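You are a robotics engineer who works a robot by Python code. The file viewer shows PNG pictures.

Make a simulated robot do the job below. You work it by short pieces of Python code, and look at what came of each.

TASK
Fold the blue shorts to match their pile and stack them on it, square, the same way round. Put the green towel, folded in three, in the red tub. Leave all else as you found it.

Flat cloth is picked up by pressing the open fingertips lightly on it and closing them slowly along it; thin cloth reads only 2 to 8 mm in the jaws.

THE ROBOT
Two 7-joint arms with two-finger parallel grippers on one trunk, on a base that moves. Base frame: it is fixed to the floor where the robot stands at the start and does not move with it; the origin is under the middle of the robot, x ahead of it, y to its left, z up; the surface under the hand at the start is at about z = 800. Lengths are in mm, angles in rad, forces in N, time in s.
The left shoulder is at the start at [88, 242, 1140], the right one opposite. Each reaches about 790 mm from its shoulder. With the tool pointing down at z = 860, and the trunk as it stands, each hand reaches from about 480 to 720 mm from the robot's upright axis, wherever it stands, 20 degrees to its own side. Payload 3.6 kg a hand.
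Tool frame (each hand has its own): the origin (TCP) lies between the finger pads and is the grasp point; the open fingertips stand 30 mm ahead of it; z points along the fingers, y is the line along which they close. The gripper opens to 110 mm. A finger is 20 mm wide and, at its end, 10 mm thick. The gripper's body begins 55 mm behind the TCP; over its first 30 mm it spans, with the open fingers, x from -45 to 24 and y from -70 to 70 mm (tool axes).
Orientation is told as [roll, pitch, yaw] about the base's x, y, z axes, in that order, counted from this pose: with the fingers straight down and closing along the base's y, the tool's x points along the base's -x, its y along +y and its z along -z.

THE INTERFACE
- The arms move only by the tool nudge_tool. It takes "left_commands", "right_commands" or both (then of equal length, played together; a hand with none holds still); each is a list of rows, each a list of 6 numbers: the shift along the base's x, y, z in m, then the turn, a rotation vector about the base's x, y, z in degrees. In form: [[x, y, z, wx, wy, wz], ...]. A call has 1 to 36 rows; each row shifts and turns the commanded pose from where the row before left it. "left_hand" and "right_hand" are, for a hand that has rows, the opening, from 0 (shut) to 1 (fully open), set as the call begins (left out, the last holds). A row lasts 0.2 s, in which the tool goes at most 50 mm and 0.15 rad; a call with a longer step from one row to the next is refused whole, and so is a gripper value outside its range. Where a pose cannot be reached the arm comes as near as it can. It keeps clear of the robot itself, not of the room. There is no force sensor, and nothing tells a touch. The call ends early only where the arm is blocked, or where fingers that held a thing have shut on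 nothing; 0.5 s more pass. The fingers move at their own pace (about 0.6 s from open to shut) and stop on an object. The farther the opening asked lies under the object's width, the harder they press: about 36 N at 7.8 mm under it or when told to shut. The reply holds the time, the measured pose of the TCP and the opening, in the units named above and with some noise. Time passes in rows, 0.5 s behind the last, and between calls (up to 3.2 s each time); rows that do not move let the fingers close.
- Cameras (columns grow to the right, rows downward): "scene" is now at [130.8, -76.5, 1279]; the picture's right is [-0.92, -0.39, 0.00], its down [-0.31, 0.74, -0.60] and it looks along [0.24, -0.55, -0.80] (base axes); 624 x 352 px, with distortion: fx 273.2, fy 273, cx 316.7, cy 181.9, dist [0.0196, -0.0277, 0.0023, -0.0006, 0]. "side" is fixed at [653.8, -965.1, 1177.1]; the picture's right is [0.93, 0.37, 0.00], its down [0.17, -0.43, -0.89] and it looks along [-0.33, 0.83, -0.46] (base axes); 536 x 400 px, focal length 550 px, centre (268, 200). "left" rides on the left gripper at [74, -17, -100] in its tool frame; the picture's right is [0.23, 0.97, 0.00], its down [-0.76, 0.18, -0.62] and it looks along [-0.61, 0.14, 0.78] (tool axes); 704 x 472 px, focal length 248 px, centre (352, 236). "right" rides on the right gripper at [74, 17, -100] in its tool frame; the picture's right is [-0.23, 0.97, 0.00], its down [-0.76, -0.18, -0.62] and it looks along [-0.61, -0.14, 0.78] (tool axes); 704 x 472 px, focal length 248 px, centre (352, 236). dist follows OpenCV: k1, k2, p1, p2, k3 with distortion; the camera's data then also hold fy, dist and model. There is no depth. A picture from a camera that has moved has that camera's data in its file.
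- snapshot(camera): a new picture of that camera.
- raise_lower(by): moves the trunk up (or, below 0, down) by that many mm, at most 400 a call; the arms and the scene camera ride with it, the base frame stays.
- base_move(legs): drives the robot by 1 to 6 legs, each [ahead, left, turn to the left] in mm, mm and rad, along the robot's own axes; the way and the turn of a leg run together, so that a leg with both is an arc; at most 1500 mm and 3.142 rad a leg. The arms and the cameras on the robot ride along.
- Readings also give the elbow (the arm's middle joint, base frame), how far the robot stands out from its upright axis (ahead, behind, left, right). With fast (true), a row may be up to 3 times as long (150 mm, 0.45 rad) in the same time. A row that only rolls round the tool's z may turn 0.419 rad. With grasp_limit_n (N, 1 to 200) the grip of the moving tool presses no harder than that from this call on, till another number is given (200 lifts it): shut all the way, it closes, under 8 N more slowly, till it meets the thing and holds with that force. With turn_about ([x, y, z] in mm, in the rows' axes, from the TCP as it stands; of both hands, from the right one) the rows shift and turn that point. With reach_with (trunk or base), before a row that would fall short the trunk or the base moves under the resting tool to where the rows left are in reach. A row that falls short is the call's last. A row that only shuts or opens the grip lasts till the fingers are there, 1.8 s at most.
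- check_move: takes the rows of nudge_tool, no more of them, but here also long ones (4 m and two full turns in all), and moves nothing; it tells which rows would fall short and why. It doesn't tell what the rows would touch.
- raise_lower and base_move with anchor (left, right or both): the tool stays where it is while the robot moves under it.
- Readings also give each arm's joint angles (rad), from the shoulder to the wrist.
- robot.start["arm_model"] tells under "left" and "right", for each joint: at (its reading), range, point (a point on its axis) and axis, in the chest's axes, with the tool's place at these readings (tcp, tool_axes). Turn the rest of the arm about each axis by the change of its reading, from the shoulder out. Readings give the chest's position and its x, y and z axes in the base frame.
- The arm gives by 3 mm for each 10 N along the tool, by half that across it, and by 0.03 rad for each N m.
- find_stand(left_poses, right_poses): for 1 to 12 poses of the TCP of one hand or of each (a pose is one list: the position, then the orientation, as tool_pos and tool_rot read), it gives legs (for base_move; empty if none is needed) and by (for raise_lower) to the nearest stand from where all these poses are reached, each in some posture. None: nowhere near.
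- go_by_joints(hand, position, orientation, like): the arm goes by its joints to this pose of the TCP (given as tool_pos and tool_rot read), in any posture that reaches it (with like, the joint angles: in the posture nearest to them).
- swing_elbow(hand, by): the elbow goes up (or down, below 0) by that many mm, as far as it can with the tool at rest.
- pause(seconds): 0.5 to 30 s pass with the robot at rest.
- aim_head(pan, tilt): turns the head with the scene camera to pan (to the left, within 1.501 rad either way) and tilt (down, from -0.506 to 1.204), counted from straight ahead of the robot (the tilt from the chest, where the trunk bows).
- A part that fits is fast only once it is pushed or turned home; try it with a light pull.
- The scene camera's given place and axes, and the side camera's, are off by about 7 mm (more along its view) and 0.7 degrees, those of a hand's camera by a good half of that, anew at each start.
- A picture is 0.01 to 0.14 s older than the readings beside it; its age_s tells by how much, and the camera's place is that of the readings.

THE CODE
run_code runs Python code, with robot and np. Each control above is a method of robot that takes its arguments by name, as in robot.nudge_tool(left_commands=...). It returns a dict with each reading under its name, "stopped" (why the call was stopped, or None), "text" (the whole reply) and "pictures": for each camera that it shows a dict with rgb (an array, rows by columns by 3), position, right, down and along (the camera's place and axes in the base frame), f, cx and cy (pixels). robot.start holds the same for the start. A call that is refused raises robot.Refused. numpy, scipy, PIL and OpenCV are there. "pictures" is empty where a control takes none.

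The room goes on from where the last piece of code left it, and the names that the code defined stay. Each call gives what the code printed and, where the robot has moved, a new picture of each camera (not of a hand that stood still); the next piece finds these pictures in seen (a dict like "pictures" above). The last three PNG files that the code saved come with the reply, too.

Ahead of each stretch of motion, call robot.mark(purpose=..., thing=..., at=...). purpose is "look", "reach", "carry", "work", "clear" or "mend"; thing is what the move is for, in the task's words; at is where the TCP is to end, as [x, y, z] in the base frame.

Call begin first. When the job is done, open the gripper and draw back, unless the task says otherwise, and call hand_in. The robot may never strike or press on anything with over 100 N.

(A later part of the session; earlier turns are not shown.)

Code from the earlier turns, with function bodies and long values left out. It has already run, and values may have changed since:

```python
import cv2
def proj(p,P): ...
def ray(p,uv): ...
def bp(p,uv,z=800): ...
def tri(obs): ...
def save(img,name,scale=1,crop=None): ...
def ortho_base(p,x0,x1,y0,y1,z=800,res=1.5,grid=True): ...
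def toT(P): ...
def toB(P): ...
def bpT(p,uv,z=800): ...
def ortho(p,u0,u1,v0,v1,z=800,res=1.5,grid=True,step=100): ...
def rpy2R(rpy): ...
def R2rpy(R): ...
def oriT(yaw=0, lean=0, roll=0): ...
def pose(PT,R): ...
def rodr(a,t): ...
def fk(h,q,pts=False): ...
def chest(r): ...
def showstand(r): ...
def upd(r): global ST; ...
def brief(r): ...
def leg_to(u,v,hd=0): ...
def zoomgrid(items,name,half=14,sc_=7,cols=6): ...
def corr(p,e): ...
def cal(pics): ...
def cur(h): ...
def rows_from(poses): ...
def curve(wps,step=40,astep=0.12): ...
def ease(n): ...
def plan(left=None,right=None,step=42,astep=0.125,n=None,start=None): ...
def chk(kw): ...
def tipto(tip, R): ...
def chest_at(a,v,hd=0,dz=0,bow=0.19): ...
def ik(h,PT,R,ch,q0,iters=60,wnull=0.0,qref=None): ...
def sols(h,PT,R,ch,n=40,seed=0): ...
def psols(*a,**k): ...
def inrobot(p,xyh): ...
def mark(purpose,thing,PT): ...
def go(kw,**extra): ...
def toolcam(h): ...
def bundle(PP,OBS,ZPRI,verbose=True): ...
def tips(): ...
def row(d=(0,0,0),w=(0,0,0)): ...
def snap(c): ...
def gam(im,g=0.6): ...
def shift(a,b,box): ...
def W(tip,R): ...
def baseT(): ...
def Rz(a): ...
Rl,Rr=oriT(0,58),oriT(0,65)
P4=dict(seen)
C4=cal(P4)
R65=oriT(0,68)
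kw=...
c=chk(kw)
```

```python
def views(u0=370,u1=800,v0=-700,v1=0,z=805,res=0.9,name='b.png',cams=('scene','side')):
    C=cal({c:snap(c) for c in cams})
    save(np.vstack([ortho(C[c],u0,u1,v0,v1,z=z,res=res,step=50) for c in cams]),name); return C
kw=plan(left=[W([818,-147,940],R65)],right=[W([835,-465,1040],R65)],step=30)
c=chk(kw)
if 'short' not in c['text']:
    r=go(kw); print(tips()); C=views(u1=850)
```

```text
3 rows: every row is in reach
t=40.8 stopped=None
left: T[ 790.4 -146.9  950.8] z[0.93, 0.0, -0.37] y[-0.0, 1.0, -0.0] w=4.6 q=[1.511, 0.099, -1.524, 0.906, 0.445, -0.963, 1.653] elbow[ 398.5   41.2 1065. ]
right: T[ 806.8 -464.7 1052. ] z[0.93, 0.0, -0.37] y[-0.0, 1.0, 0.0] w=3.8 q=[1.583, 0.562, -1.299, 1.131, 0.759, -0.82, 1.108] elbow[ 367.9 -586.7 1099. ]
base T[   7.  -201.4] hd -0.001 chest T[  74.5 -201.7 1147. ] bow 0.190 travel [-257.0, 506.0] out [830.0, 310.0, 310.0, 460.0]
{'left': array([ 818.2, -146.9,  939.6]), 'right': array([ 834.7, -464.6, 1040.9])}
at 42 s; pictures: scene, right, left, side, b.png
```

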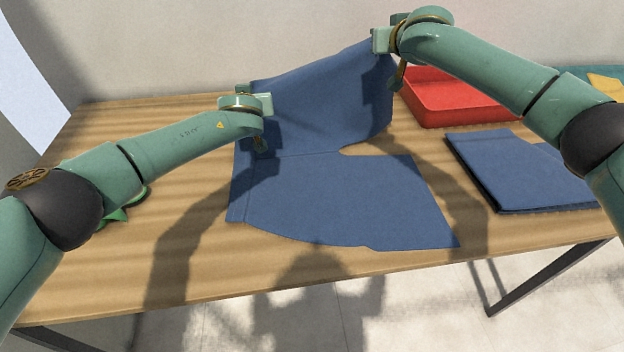

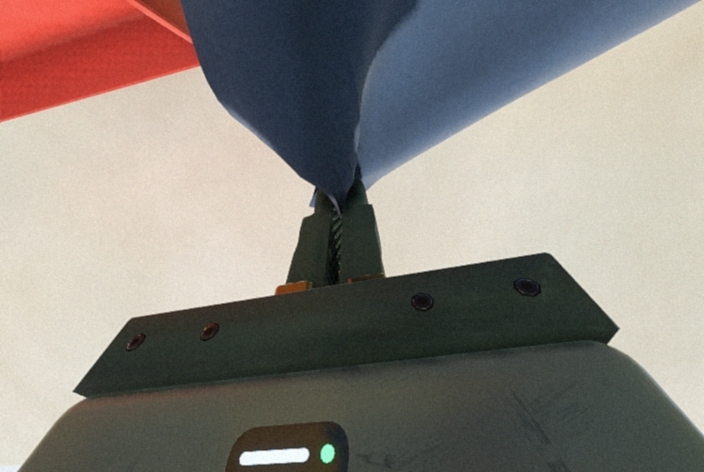

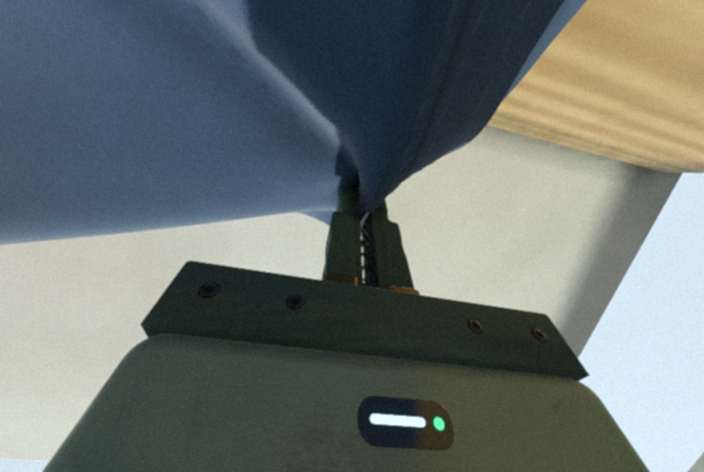

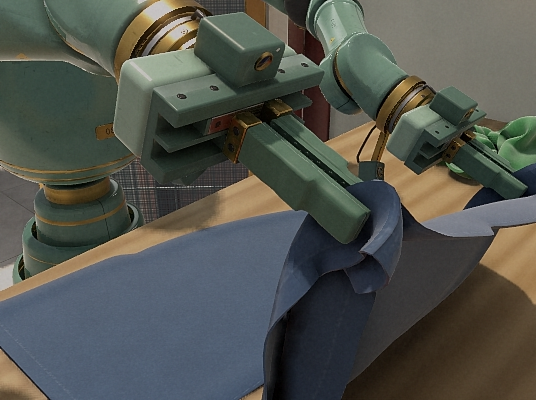

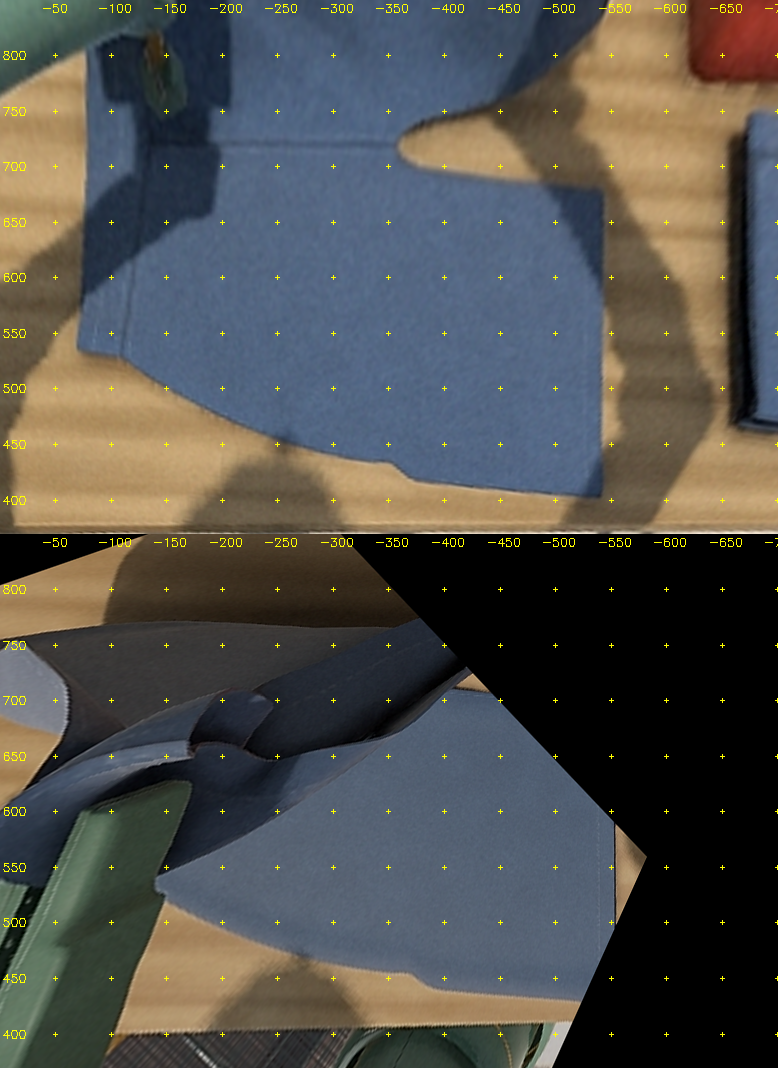

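```python
mark('work','blue shorts: fold the far half over the near half',tipto([560,-465,830],oriT(0,58)))
kw=plan(left=[W([765,-147,912],oriT(0,66)),W([705,-147,866],oriT(0,62))],right=[W([750,-465,1015],oriT(0,66)),W([655,-465,920],oriT(0,62))],step=32)
c=chk(kw)
if 'short' not in c['text']:
    r=go(kw); print(tips()); C=views(u1=850)
```

```text
9 rows: every row is in reach
t=45.1 stopped=None
left: T[ 678.7 -146.7  879.6] z[0.88, 0.0, -0.47] y[-0.0, 1.0, 0.0] w=4.6 q=[1.311, 0.3, -1.491, 1.45, 0.452, -1.37, 1.857] elbow[ 371.   103.5 1009. ]
right: T[ 629.  -464.3  934.3] z[0.88, -0.0, -0.47] y[0.0, 1.0, 0.01] w=3.8 q=[1.218, 0.951, -1.281, 1.943, 0.539, -1.189, 1.618] elbow[ 270.7 -681.4 1042.1]
base T[   7.1 -201.4] hd -0.001 chest T[  74.8 -201.7 1146.7] bow 0.191 travel [-257.0, 506.0] out [700.0, 310.0, 370.0, 550.0]
{'left': array([ 705.2, -146.7,  865.6]), 'right': array([ 655.5, -464.4,  920.2])}
at 45 s; pictures: scene, right, left, side, b.png
```

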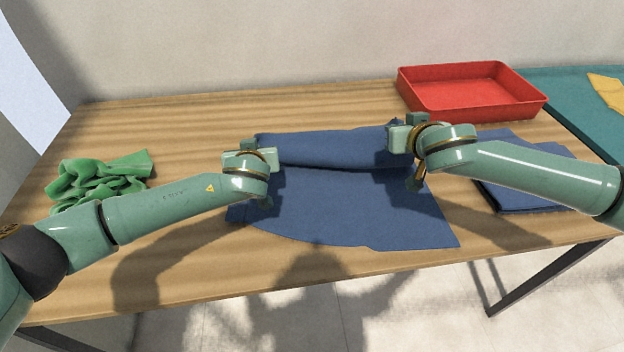

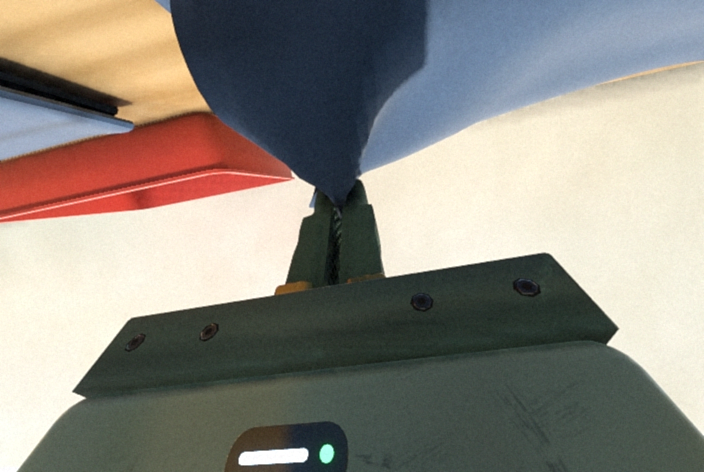

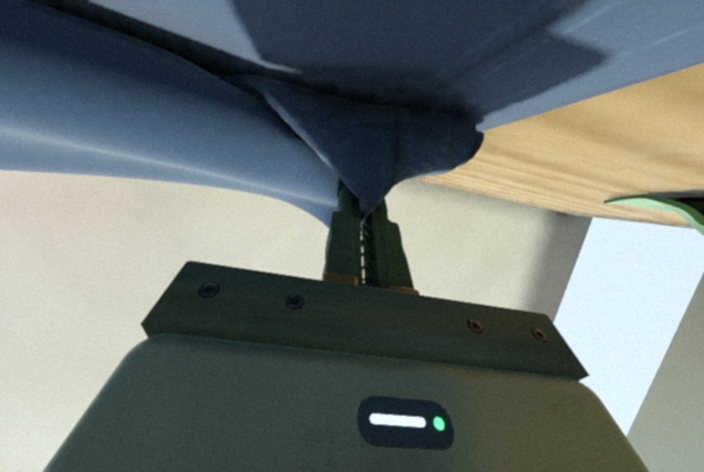

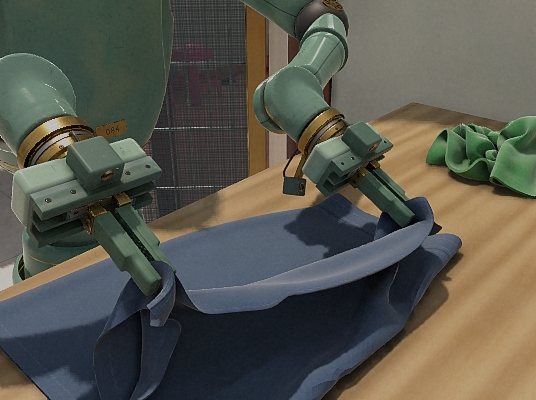

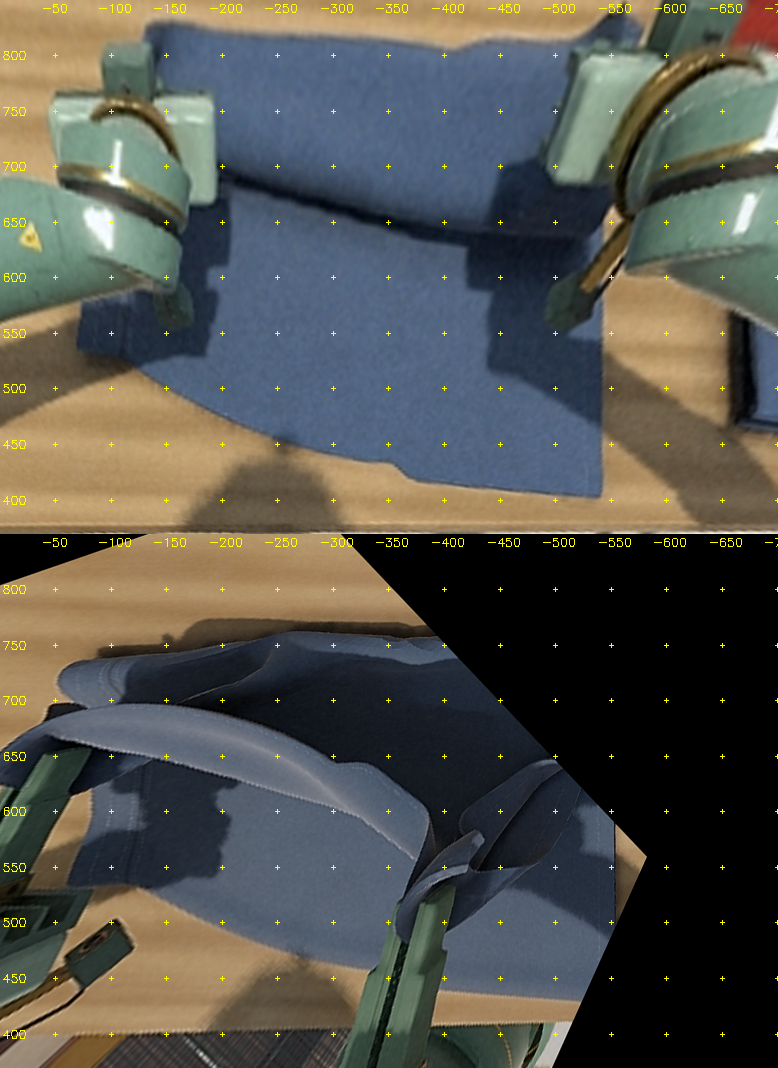

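```python
R58=oriT(0,58)
kw=plan(left=[W([652,-147,839],R58)],right=[W([600,-464,862],oriT(0,60)),W([562,-464,833],R58)],step=30)
c=chk(kw)
if 'short' not in c['text']:
    r=go(kw); print(tips()); C=views(u1=850)
    save(gam(C['side']['rgb'],0.7),'a.png',2.4,(0,160,500,400))
```

```text
6 rows: every row is in reach
t=47.0 stopped=None
left: T[ 626.7 -146.7  855.2] z[0.85, -0.0, -0.53] y[0.0, 1.0, 0.0] w=4.6 q=[1.25, 0.356, -1.513, 1.628, 0.511, -1.52, 1.939] elbow[359.6 120.5 993.1]
right: T[ 536.9 -463.7  848.9] z[0.85, -0.0, -0.53] y[-0.0, 1.0, -0.0] w=3.8 q=[0.976, 1.049, -1.349, 2.131, 0.312, -1.255, 1.819] elbow[ 224.3 -699.8 1016.9]
base T[   7.1 -201.4] hd -0.001 chest T[  75.  -201.6 1146.6] bow 0.191 travel [-257.0, 506.0] out [650.0, 310.0, 380.0, 570.0]
{'left': array([ 652.1, -146.8,  839.3]), 'right': array([ 562.3, -463.7,  833. ])}
at 47 s; pictures: scene, right, left, side, b.png, a.png
```

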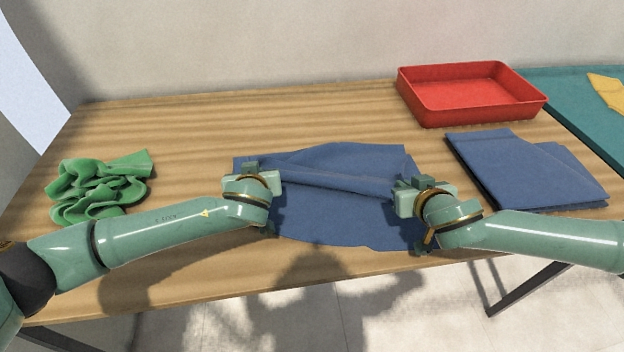

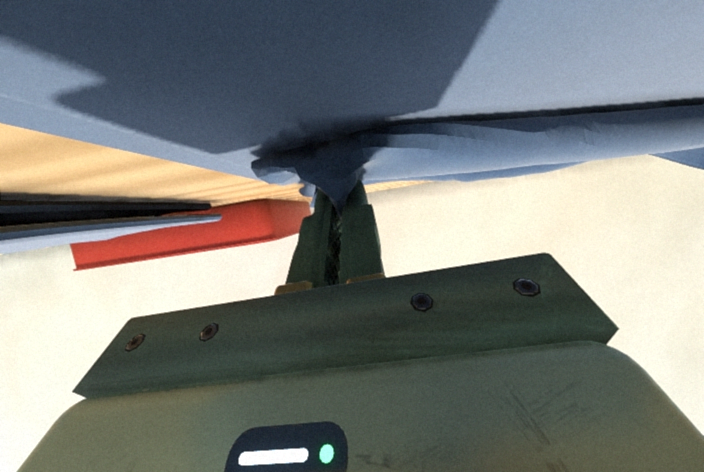

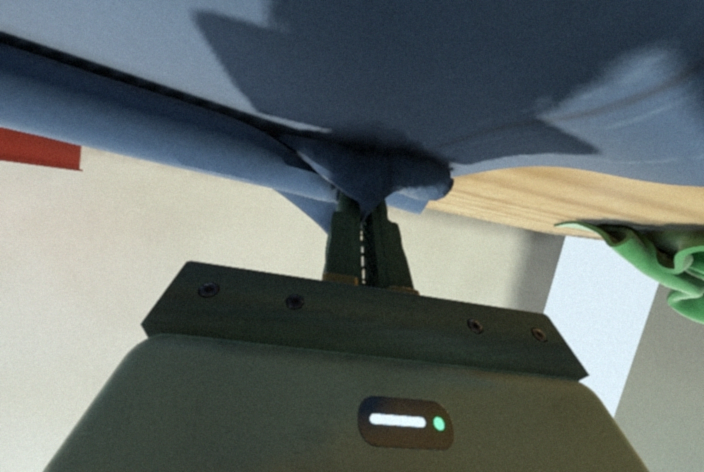

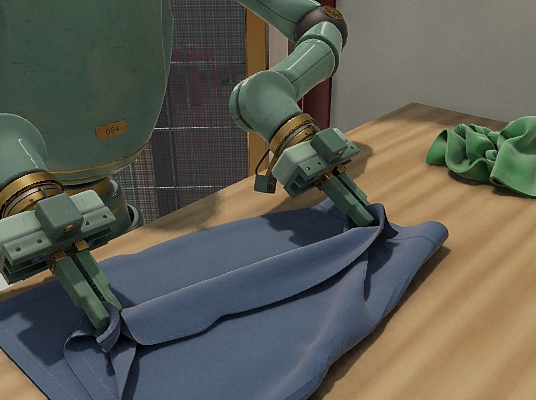

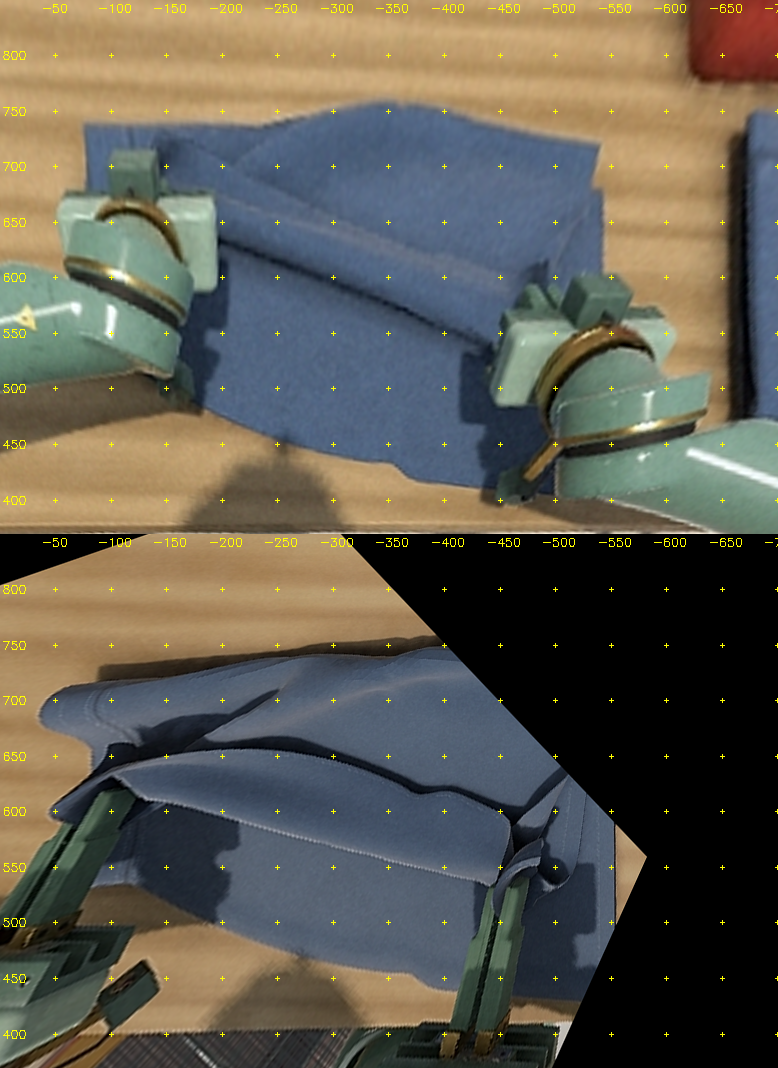

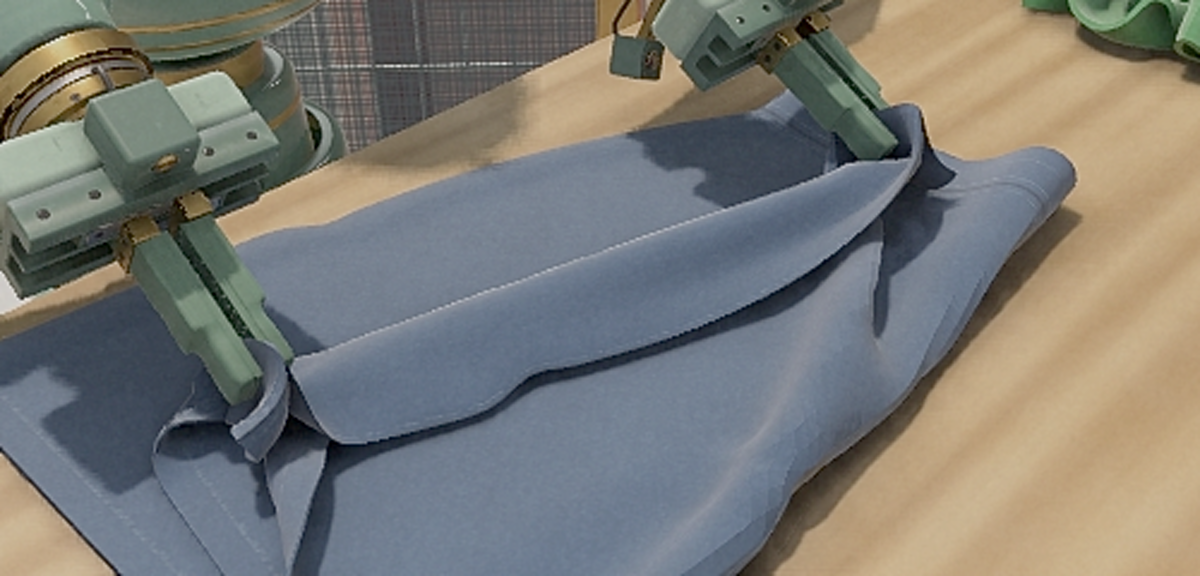

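```python
kw=plan(left=[W([640,-146,840],R58)],right=[W([522,-465,833],R58)],step=20)
r=go(kw); print(tips()); C=views(u1=850,z=812)
save(gam(C['side']['rgb'],0.7),'a.png',2.4,(0,160,500,400))
```

```text
t=48.2 stopped=None
left: T[ 613.8 -146.9  855.3] z[0.84, -0.01, -0.54] y[0.0, 1.0, -0.01] w=4.6 q=[1.229, 0.368, -1.503, 1.676, 0.524, -1.56, 1.958] elbow[354.9 123.9 990.1]
right: T[ 496.3 -464.4  849.2] z[0.85, 0.0, -0.53] y[-0.0, 1.0, 0.0] w=3.8 q=[0.918, 1.117, -1.381, 2.253, 0.244, -1.316, 1.908] elbow[ 204.  -711.4 1024.1]
base T[   7.1 -201.4] hd -0.001 chest T[  74.3 -201.5 1147.8] bow 0.190 travel [-257.0, 506.0] out [640.0, 310.0, 390.0, 580.0]
{'left': array([ 639.1, -147.1,  839.1]), 'right': array([ 521.7, -464.3,  833.3])}
at 48 s; pictures: scene, right, left, side, b.png, a.png
```

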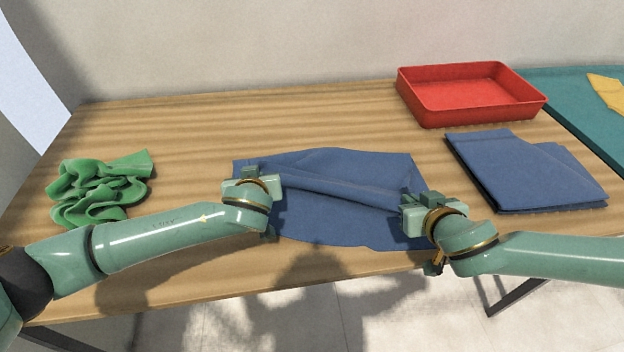

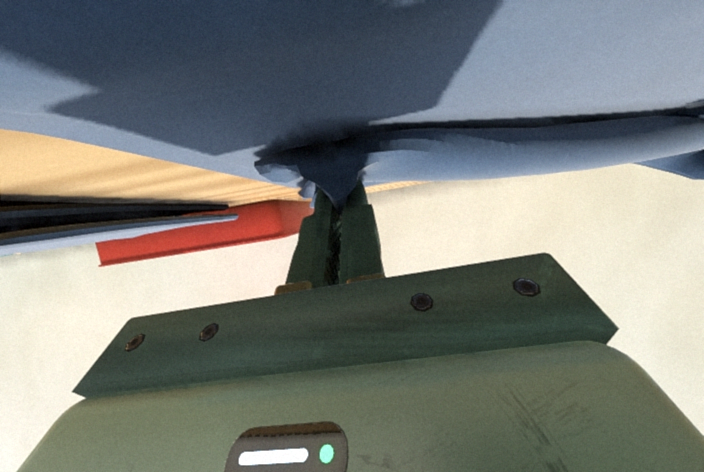

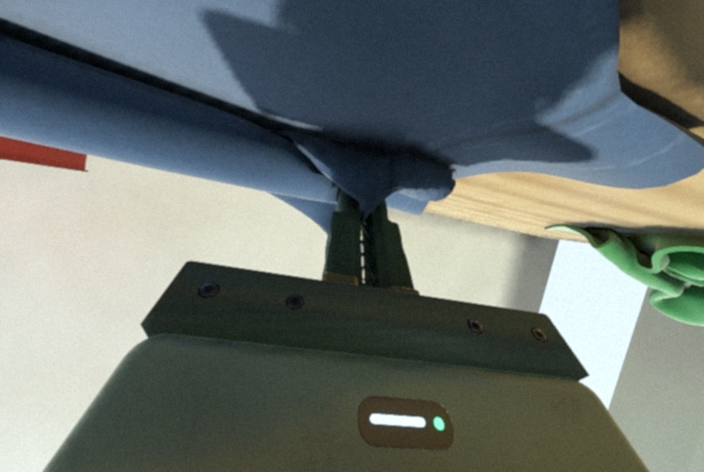

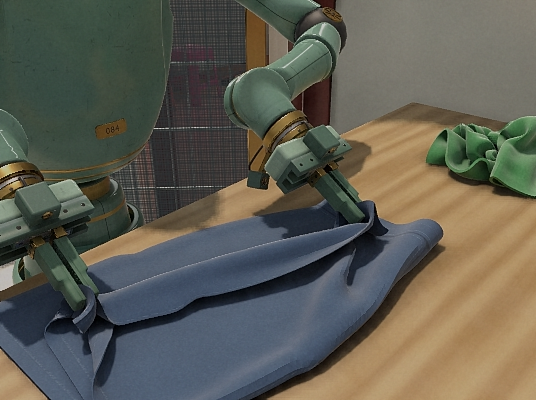

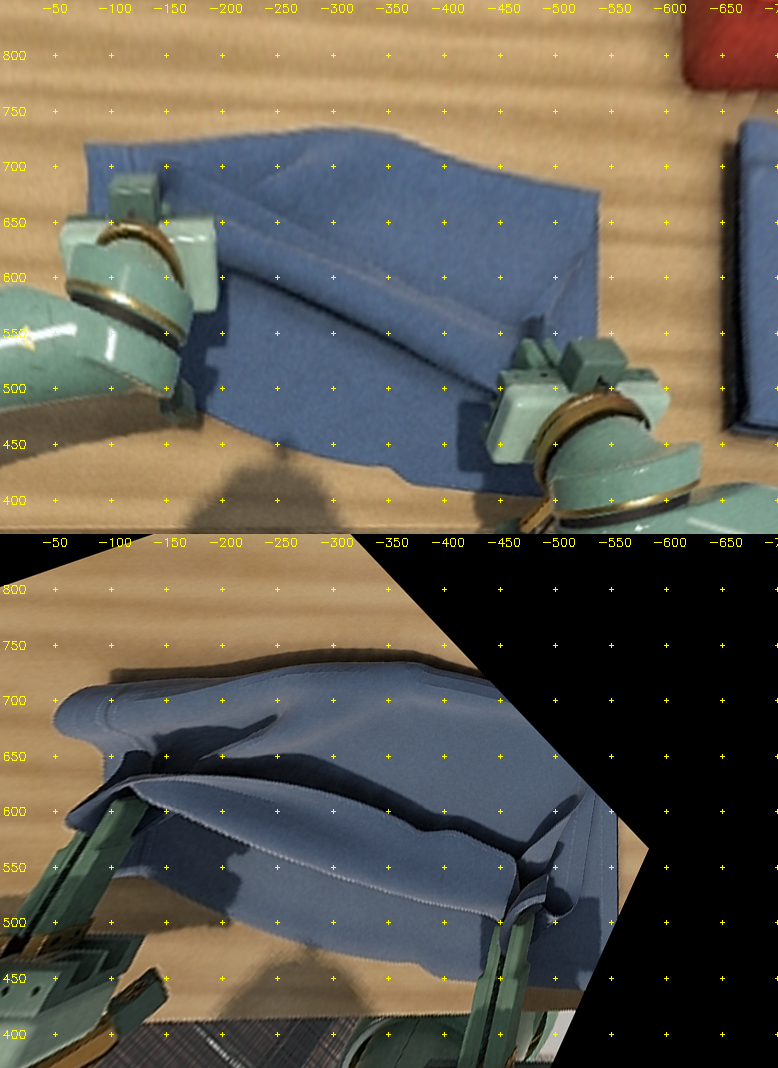

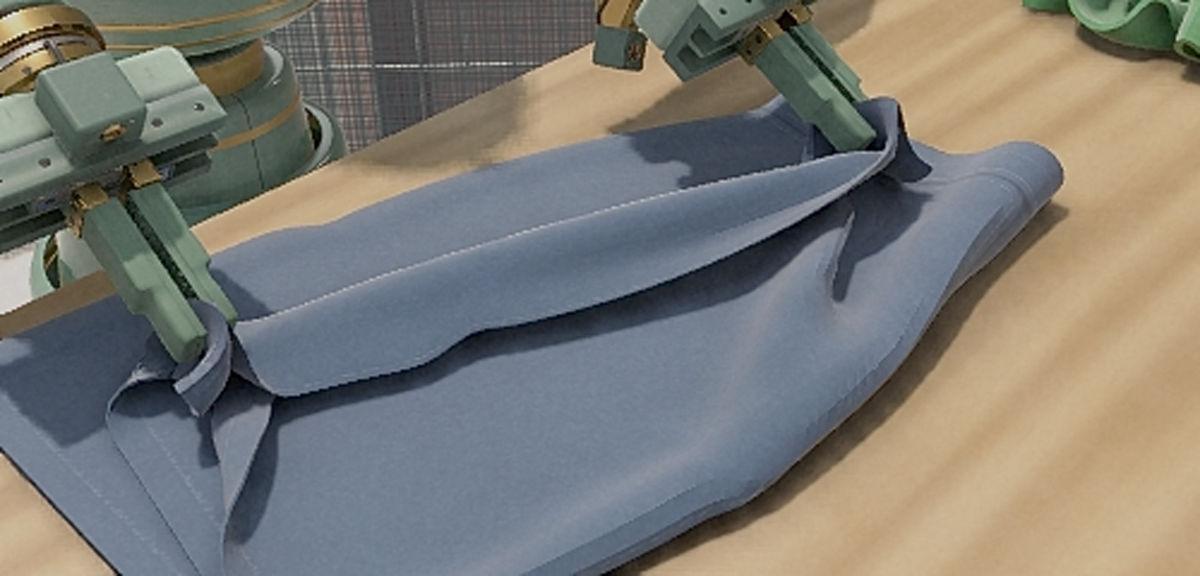

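```python
mark('clear','blue shorts',tipto([470,-520,930],oriT(0,40)))
kw={'left_commands':[row((0,10,3)),row((-4,12,6)),row((-12,12,20)),row((-15,15,30)),row((-10,15,30)),row((-5,8,15))],
    'right_commands':[row((0,-10,3)),row((-4,-12,6)),row((-12,-12,20)),row((-15,-15,30)),row((-10,-15,30)),row((-5,-8,15))]}
r=go(kw,left_hand=0.6,right_hand=0.6); print(tips()); r=robot.pause(seconds=0.8); C=views(u0=330,u1=800,z=808)
save(gam(C['side']['rgb'],0.7),'a.png',2.4,(0,160,500,400))
```

```text
t=49.8 stopped=None
left: T[568.  -73.9 960.7] z[0.85, 0.0, -0.53] y[-0.0, 1.0, -0.0] w=65.6 q=[1.306, 0.649, -1.346, 2.129, 0.819, -1.833, 1.955] elbow[ 336.7  205.8 1030. ]
right: T[ 456.2 -530.5  939. ] z[0.85, 0.0, -0.53] y[-0.0, 1.0, -0.0] w=65.9 q=[1.004, 1.522, -1.283, 2.508, 0.419, -1.154, 1.806] elbow[ 128.1 -753.5 1117. ]
base T[   7.1 -201.4] hd -0.001 chest T[  74.1 -201.7 1147.3] bow 0.190 travel [-257.0, 506.0] out [590.0, 310.0, 470.0, 620.0]
 ['right hand out of reach, approached as far as the arm can: row 6 (row 6: joint 4 at its end (1 is at the shoulder); short by 17.0 mm and 0.0 rad)']
{'left': array([593.4, -73.9, 944.7]), 'right': array([ 481.7, -530.5,  923.1])}
at 51 s; pictures: scene, right, left, side, b.png, a.png
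```

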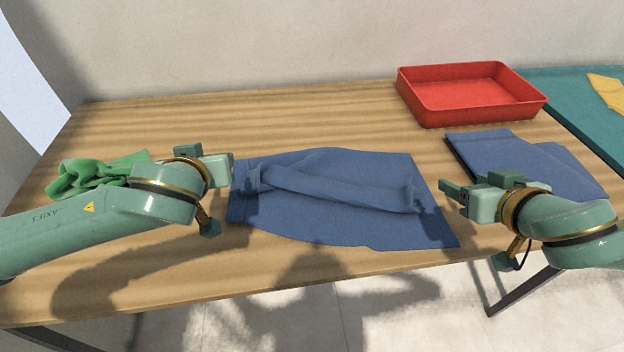

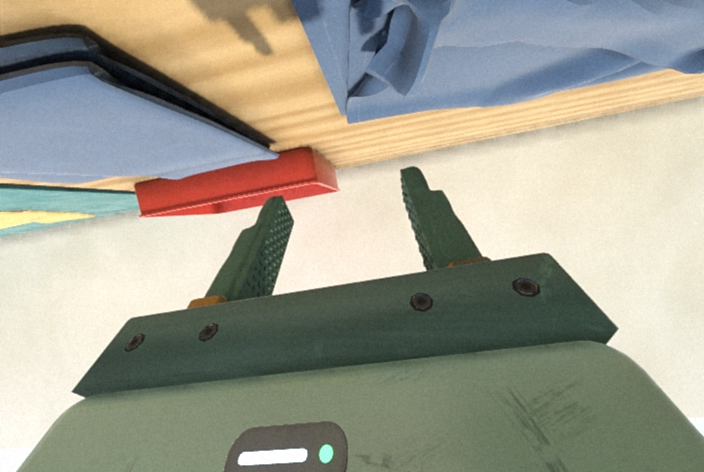

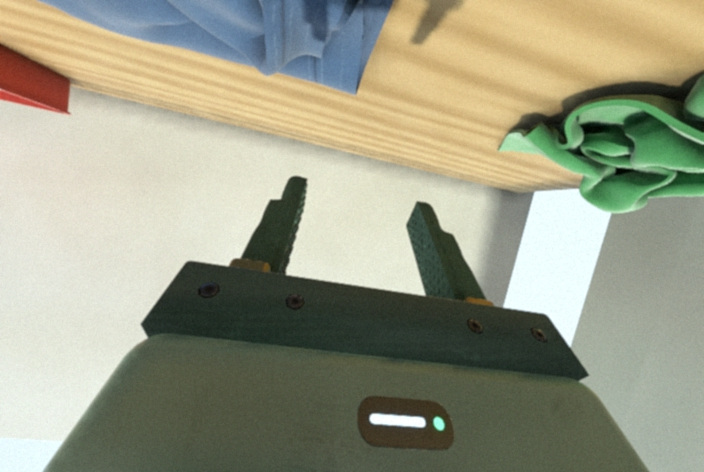

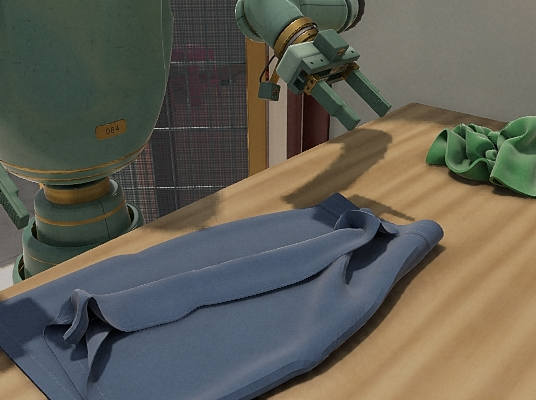

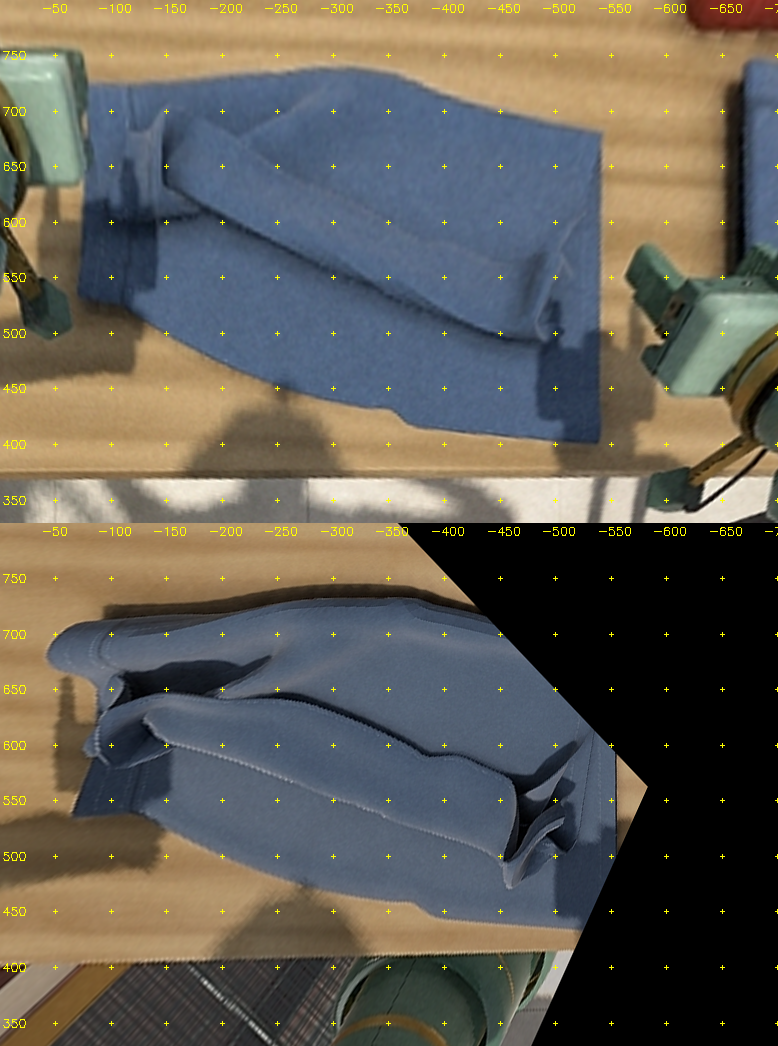

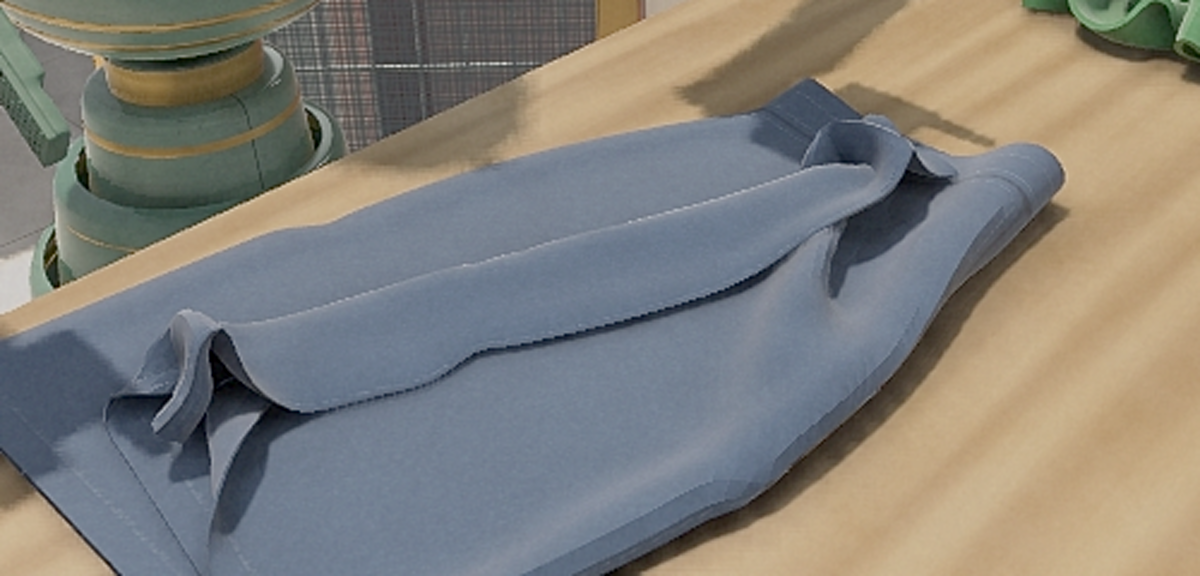

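```python
P5={c:snap(c) for c in('scene','side','left','right')};C5=cal(P5)
def crop(p,box,s,g=0.7): return gam(cv2.resize(p['rgb'][box[1]:box[3],box[0]:box[2]],None,fx=s,fy=s,interpolation=cv2.INTER_CUBIC),g)
save(np.vstack([np.hstack([crop(P5['side'],(25,275,150,400),5),crop(P5['side'],(305,180,430,305),5)]),np.hstack([crop(P5['right'],(325,0,450,125),5),crop(P5['left'],(250,0,375,125),5)])]),'a.png')
save(crop(P5['scene'],(215,135,470,260),5),'b.png')
```

```text
at 51 s; pictures: a.png, b.png
```

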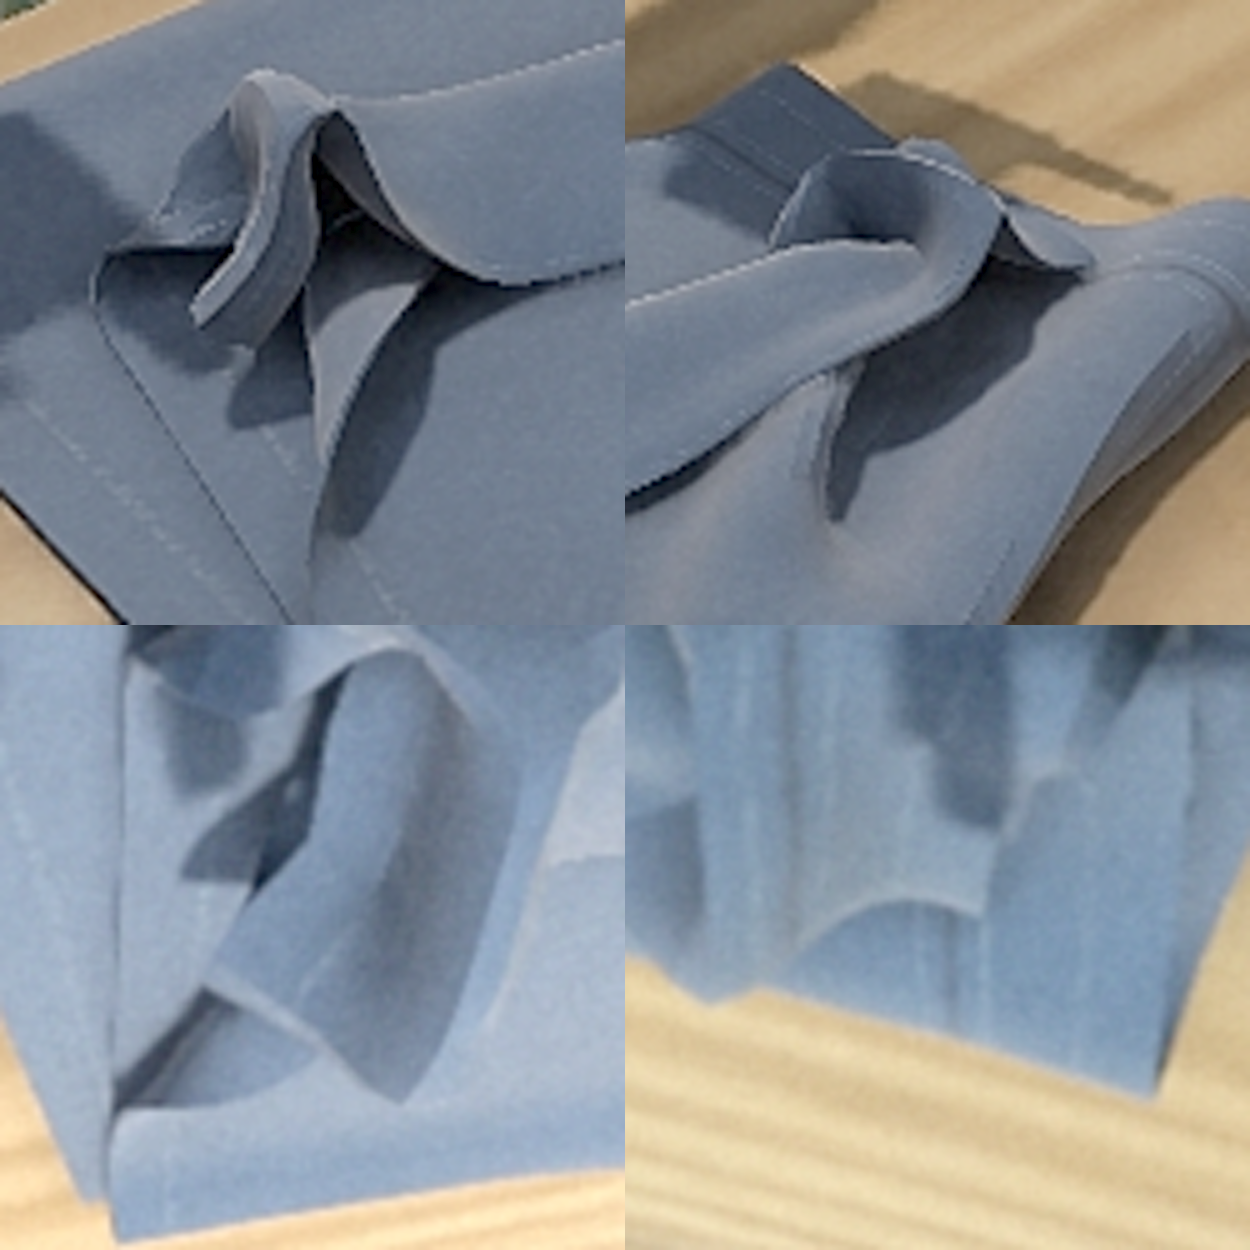

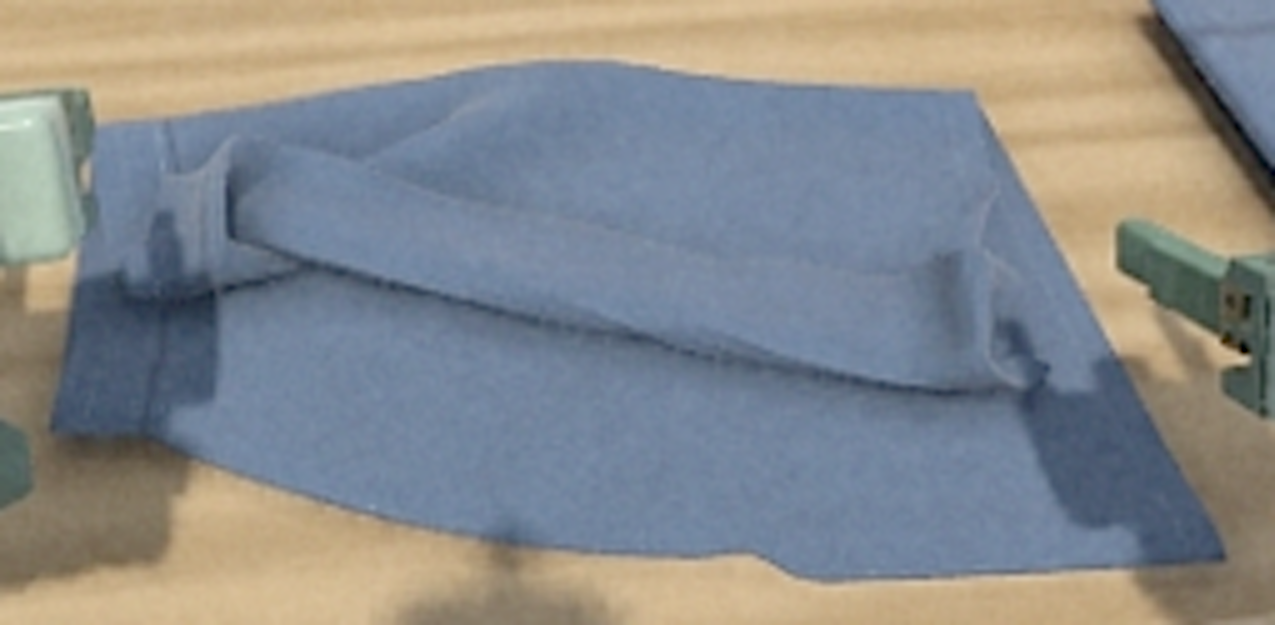

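```python
def curve3d(pa,A,pb,Bp,zs=np.arange(798,870,0.5)):
    Bp=np.array(Bp,float); dense=np.vstack([np.linspace(Bp[i],Bp[i+1],30) for i in range(len(Bp)-1)]); out=[]
    for uv in A:
        X=np.array([bp(pa,uv,z)[0] for z in zs]); d=np.linalg.norm(proj(pb,X)[:,None]-dense[None],axis=2).min(1); i=d.argmin(); out.append(np.r_[toT(X[i]),d[i]])
    return np.array(out)
A=np.array([(218,332),(260,385),(300,412),(360,402),(430,382),(475,353),(560,337),(650,315),(740,287),(790,255),(835,222),(880,195),(908,150)])/2.4+[0,160]
B=np.array([(232,140),(300,145),(365,165),(420,192),(480,207),(600,228),(700,243),(760,265),(850,272),(900,272),(945,253)])/5+[215,135]
print(curve3d(C5['side'],A,C5['scene'],B))
A=np.array([(235,322),(330,300),(460,265),(600,228),(740,195),(830,167)])/2.4+[0,160]
B=np.array([(232,238),(330,262),(480,298),(620,322),(780,362),(900,388),(985,385)])/5+[215,135]
print(curve3d(C5['side'],A,C5['scene'],B))
X,e=tri([(C5['side'],(380,223)),(C5['scene'],(261.4,163)),(C5['left'],(267.4,75.6))]);print(toT(X),e)
X,e=tri([(C5['side'],(65,340.5)),(C5['right'],(365,71))]);print('hem corner',toT(X),e)
X,e=tri([(C5['side'],(398,234)),(C5['left'],(321.5,58)),(C5['scene'],(247,170))]);print('waist corner',toT(X),e)
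print('bottom edge',bpT(C5['scene'],np.array([(52,432),(150,435),(300,492),(480,537),(640,553),(750,555),(810,580),(1000,572),(1225,560)])/5+[215,135],804))
```

```text
[[ 539.9 -476.3  842.5    4.7]
 [ 557.9 -471.1  822.5    0.1]
 [ 565.6 -459.3  805.5    0.1]
 [ 573.4 -435.2  800.5    0.2]
 [ 583.2 -405.4  799.     0.1]
 [ 588.7 -384.   805.5    0.2]
 [ 606.7 -349.3  804.5    0. ]
 [ 623.7 -307.7  803.     0.2]
 [ 641.3 -263.1  804.5    0.1]
 [ 649.8 -235.8  813.5    0.2]
 [ 658.2 -211.7  825.     0.1]
 [ 666.3 -185.9  832.5    0.2]
 [ 662.3 -156.6  844.5    0.1]]
[[ 497.5 -446.5  808.5    0.2]
 [ 513.3 -406.6  807.5    0.2]
 [ 538.4 -349.4  810.5    0.4]
 [ 566.3 -282.   812.5    0.3]
 [ 598.1 -210.   813.5    0.3]
 [ 619.3 -160.1  818.     0.2]]
[ 664.7 -157.3  848.7] [array([ 0.1, -2.6]), array([ 0.6, -2. ]), array([ 1.6, -9. ])]
hem corner [ 552.8 -508.4  823.1] [array([ 5.5, -4.1]), array([-7.2, -0.9])]
waist corner [ 672.9 -118.8  820.2] [array([ 1.4, -2.7]), array([ 1.5, -8.1]), array([ 0.9, -1.4])]
bottom edge [[ 535.1  -70.3  804. ]
 [ 527.  -112.1  804. ]
 [ 488.8 -174.6  804. ]
 [ 456.6 -246.   804. ]
 [ 439.7 -308.9  804. ]
 [ 432.3 -352.5  804. ]
 [ 418.1 -373.1  804. ]
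 [ 410.2 -449.   804. ]
 [ 402.  -540.2  804. ]]
at 51 s; pictures: none, as the robot has not moved
```

```python
Rv=oriT(0,-8)
mark('mend','blue shorts: sweep the turned-back edge flat',tipto([592,-466,808],Rv))
r=robot.base_move(legs=[leg_to(100,-300,0)]); brief(r)
kw=plan(left=[W([690,-192,880],oriT(0,5)),W([688,-192,822],Rv)],right=[W([594,-490,885],oriT(0,10)),W([592,-464,822],Rv)],step=40,astep=0.14)
c=chk(kw)
if 'short' not in c['text']:
    r=go(kw,left_hand=0,right_hand=0); print(tips())
    save(gam(snap('side')['rgb'],0.7),'a.png',2.4,(0,160,500,400))
```

```text
t=52.5 stopped=None
left: T[ 660.2 -173.5  959.8] z[0.85, 0.0, -0.53] y[-0.0, 1.0, -0.0] w=65.6 q=[1.304, 0.648, -1.347, 2.126, 0.815, -1.833, 1.957] elbow[ 427.7  106.3 1029.1]
right: T[ 548.2 -629.4  938.1] z[0.85, 0.01, -0.53] y[-0.0, 1.0, 0.01] w=65.9 q=[1.002, 1.522, -1.283, 2.506, 0.414, -1.145, 1.812] elbow[ 220.2 -852.6 1116.9]
base T[  97.8 -301.1] hd -0.003 chest T[ 166.  -301.  1147.1] bow 0.190 travel [-257.0, 506.0] out [590.0, 330.0, 470.0, 620.0]
10 rows: every row is in reach
t=55.1 stopped=None
left: T[ 691.7 -190.9  851.5] z[-0.14, 0.0, -0.99] y[-0.0, 1.0, 0.0] w=0.0 q=[1.429, 0.208, -1.265, 0.969, 1.967, -2.072, 1.422] elbow[ 482.9  -22.3 1048. ]
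right: T[ 595.8 -463.6  851.6] z[-0.14, -0.0, -0.99] y[0.0, 1.0, -0.0] w=0.0 q=[1.398, 0.583, -1.388, 1.62, 2.054, -2.012, 1.677] elbow[ 443.7 -690.8 1048. ]
base T[  97.8 -301.1] hd -0.003 chest T[ 165.9 -300.3 1147.3] bow 0.190 travel [-257.0, 506.0] out [670.0, 330.0, 350.0, 460.0]
{'left': array([ 687.4, -190.8,  821.8]), 'right': array([ 591.6, -463.7,  821.9])}
at 55 s; pictures: scene, right, left, side, a.png
```

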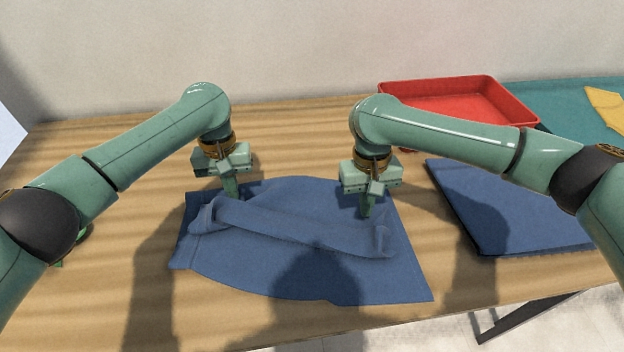

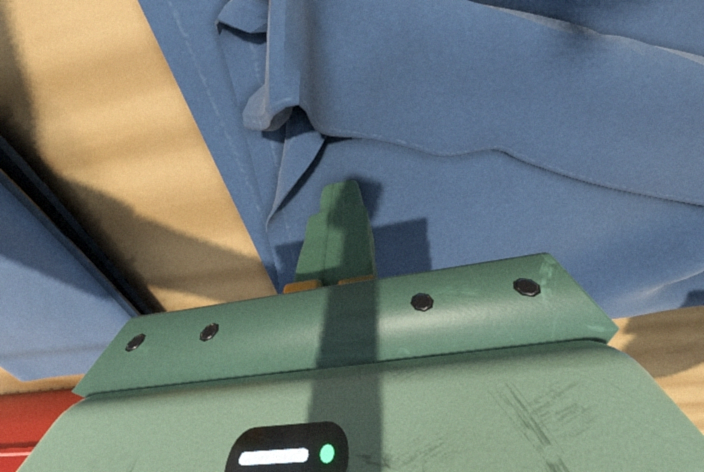

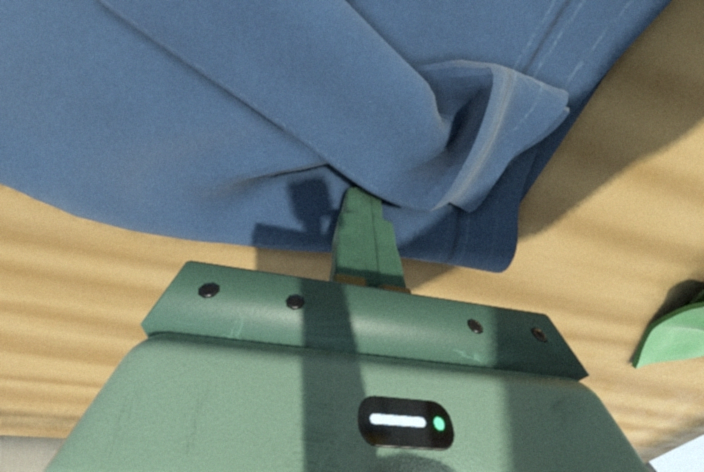

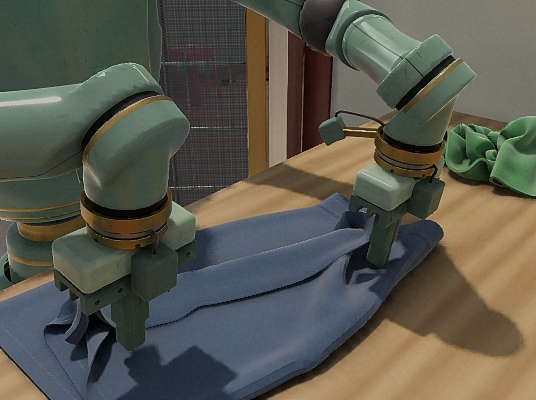

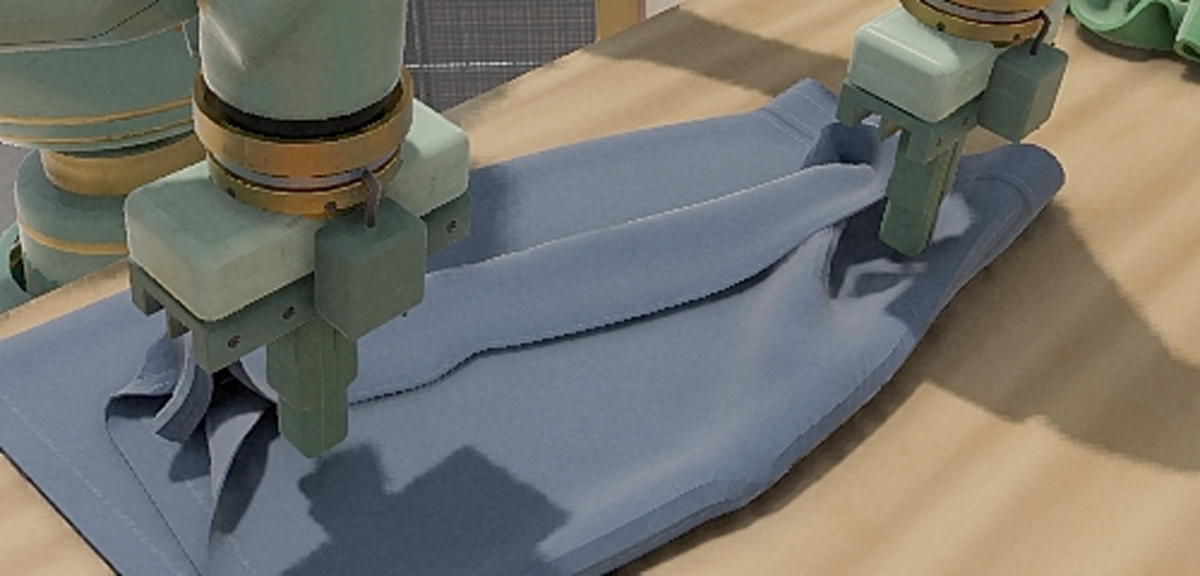

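```python
kw=plan(left=[W([684,-190,815],Rv),W([640,-188,815],Rv),W([585,-184,816],Rv)],right=[W([588,-467,809],Rv),W([545,-469,809],Rv),W([485,-472,810],Rv)],step=20)
c=chk(kw)
if 'short' not in c['text']:
    r=go(kw); print(tips())
    save(gam(snap('side')['rgb'],0.7),'a.png',2.4,(0,160,500,400))
```

```text
8 rows: every row is in reach
t=57.0 stopped=None
left: T[ 589.2 -184.5  845.8] z[-0.13, 0.0, -0.99] y[-0.0, 1.0, 0.0] w=0.0 q=[1.36, 0.475, -1.361, 1.602, 2.021, -2.044, 1.784] elbow[ 456.1   58.4 1032.9]
right: T[ 489.5 -472.   839.6] z[-0.13, 0.0, -0.99] y[0.0, 1.0, 0.0] w=0.0 q=[1.312, 0.771, -1.44, 2.07, 1.969, -1.95, 1.915] elbow[ 404.2 -739.6 1039.1]
base T[  97.8 -301.1] hd -0.003 chest T[ 166.  -300.4 1147.6] bow 0.190 travel [-257.0, 506.0] out [570.0, 330.0, 430.0, 510.0]
{'left': array([ 585.2, -184.5,  816.1]), 'right': array([ 485.5, -472. ,  809.9])}
at 57 s; pictures: scene, right, left, side, a.png
```

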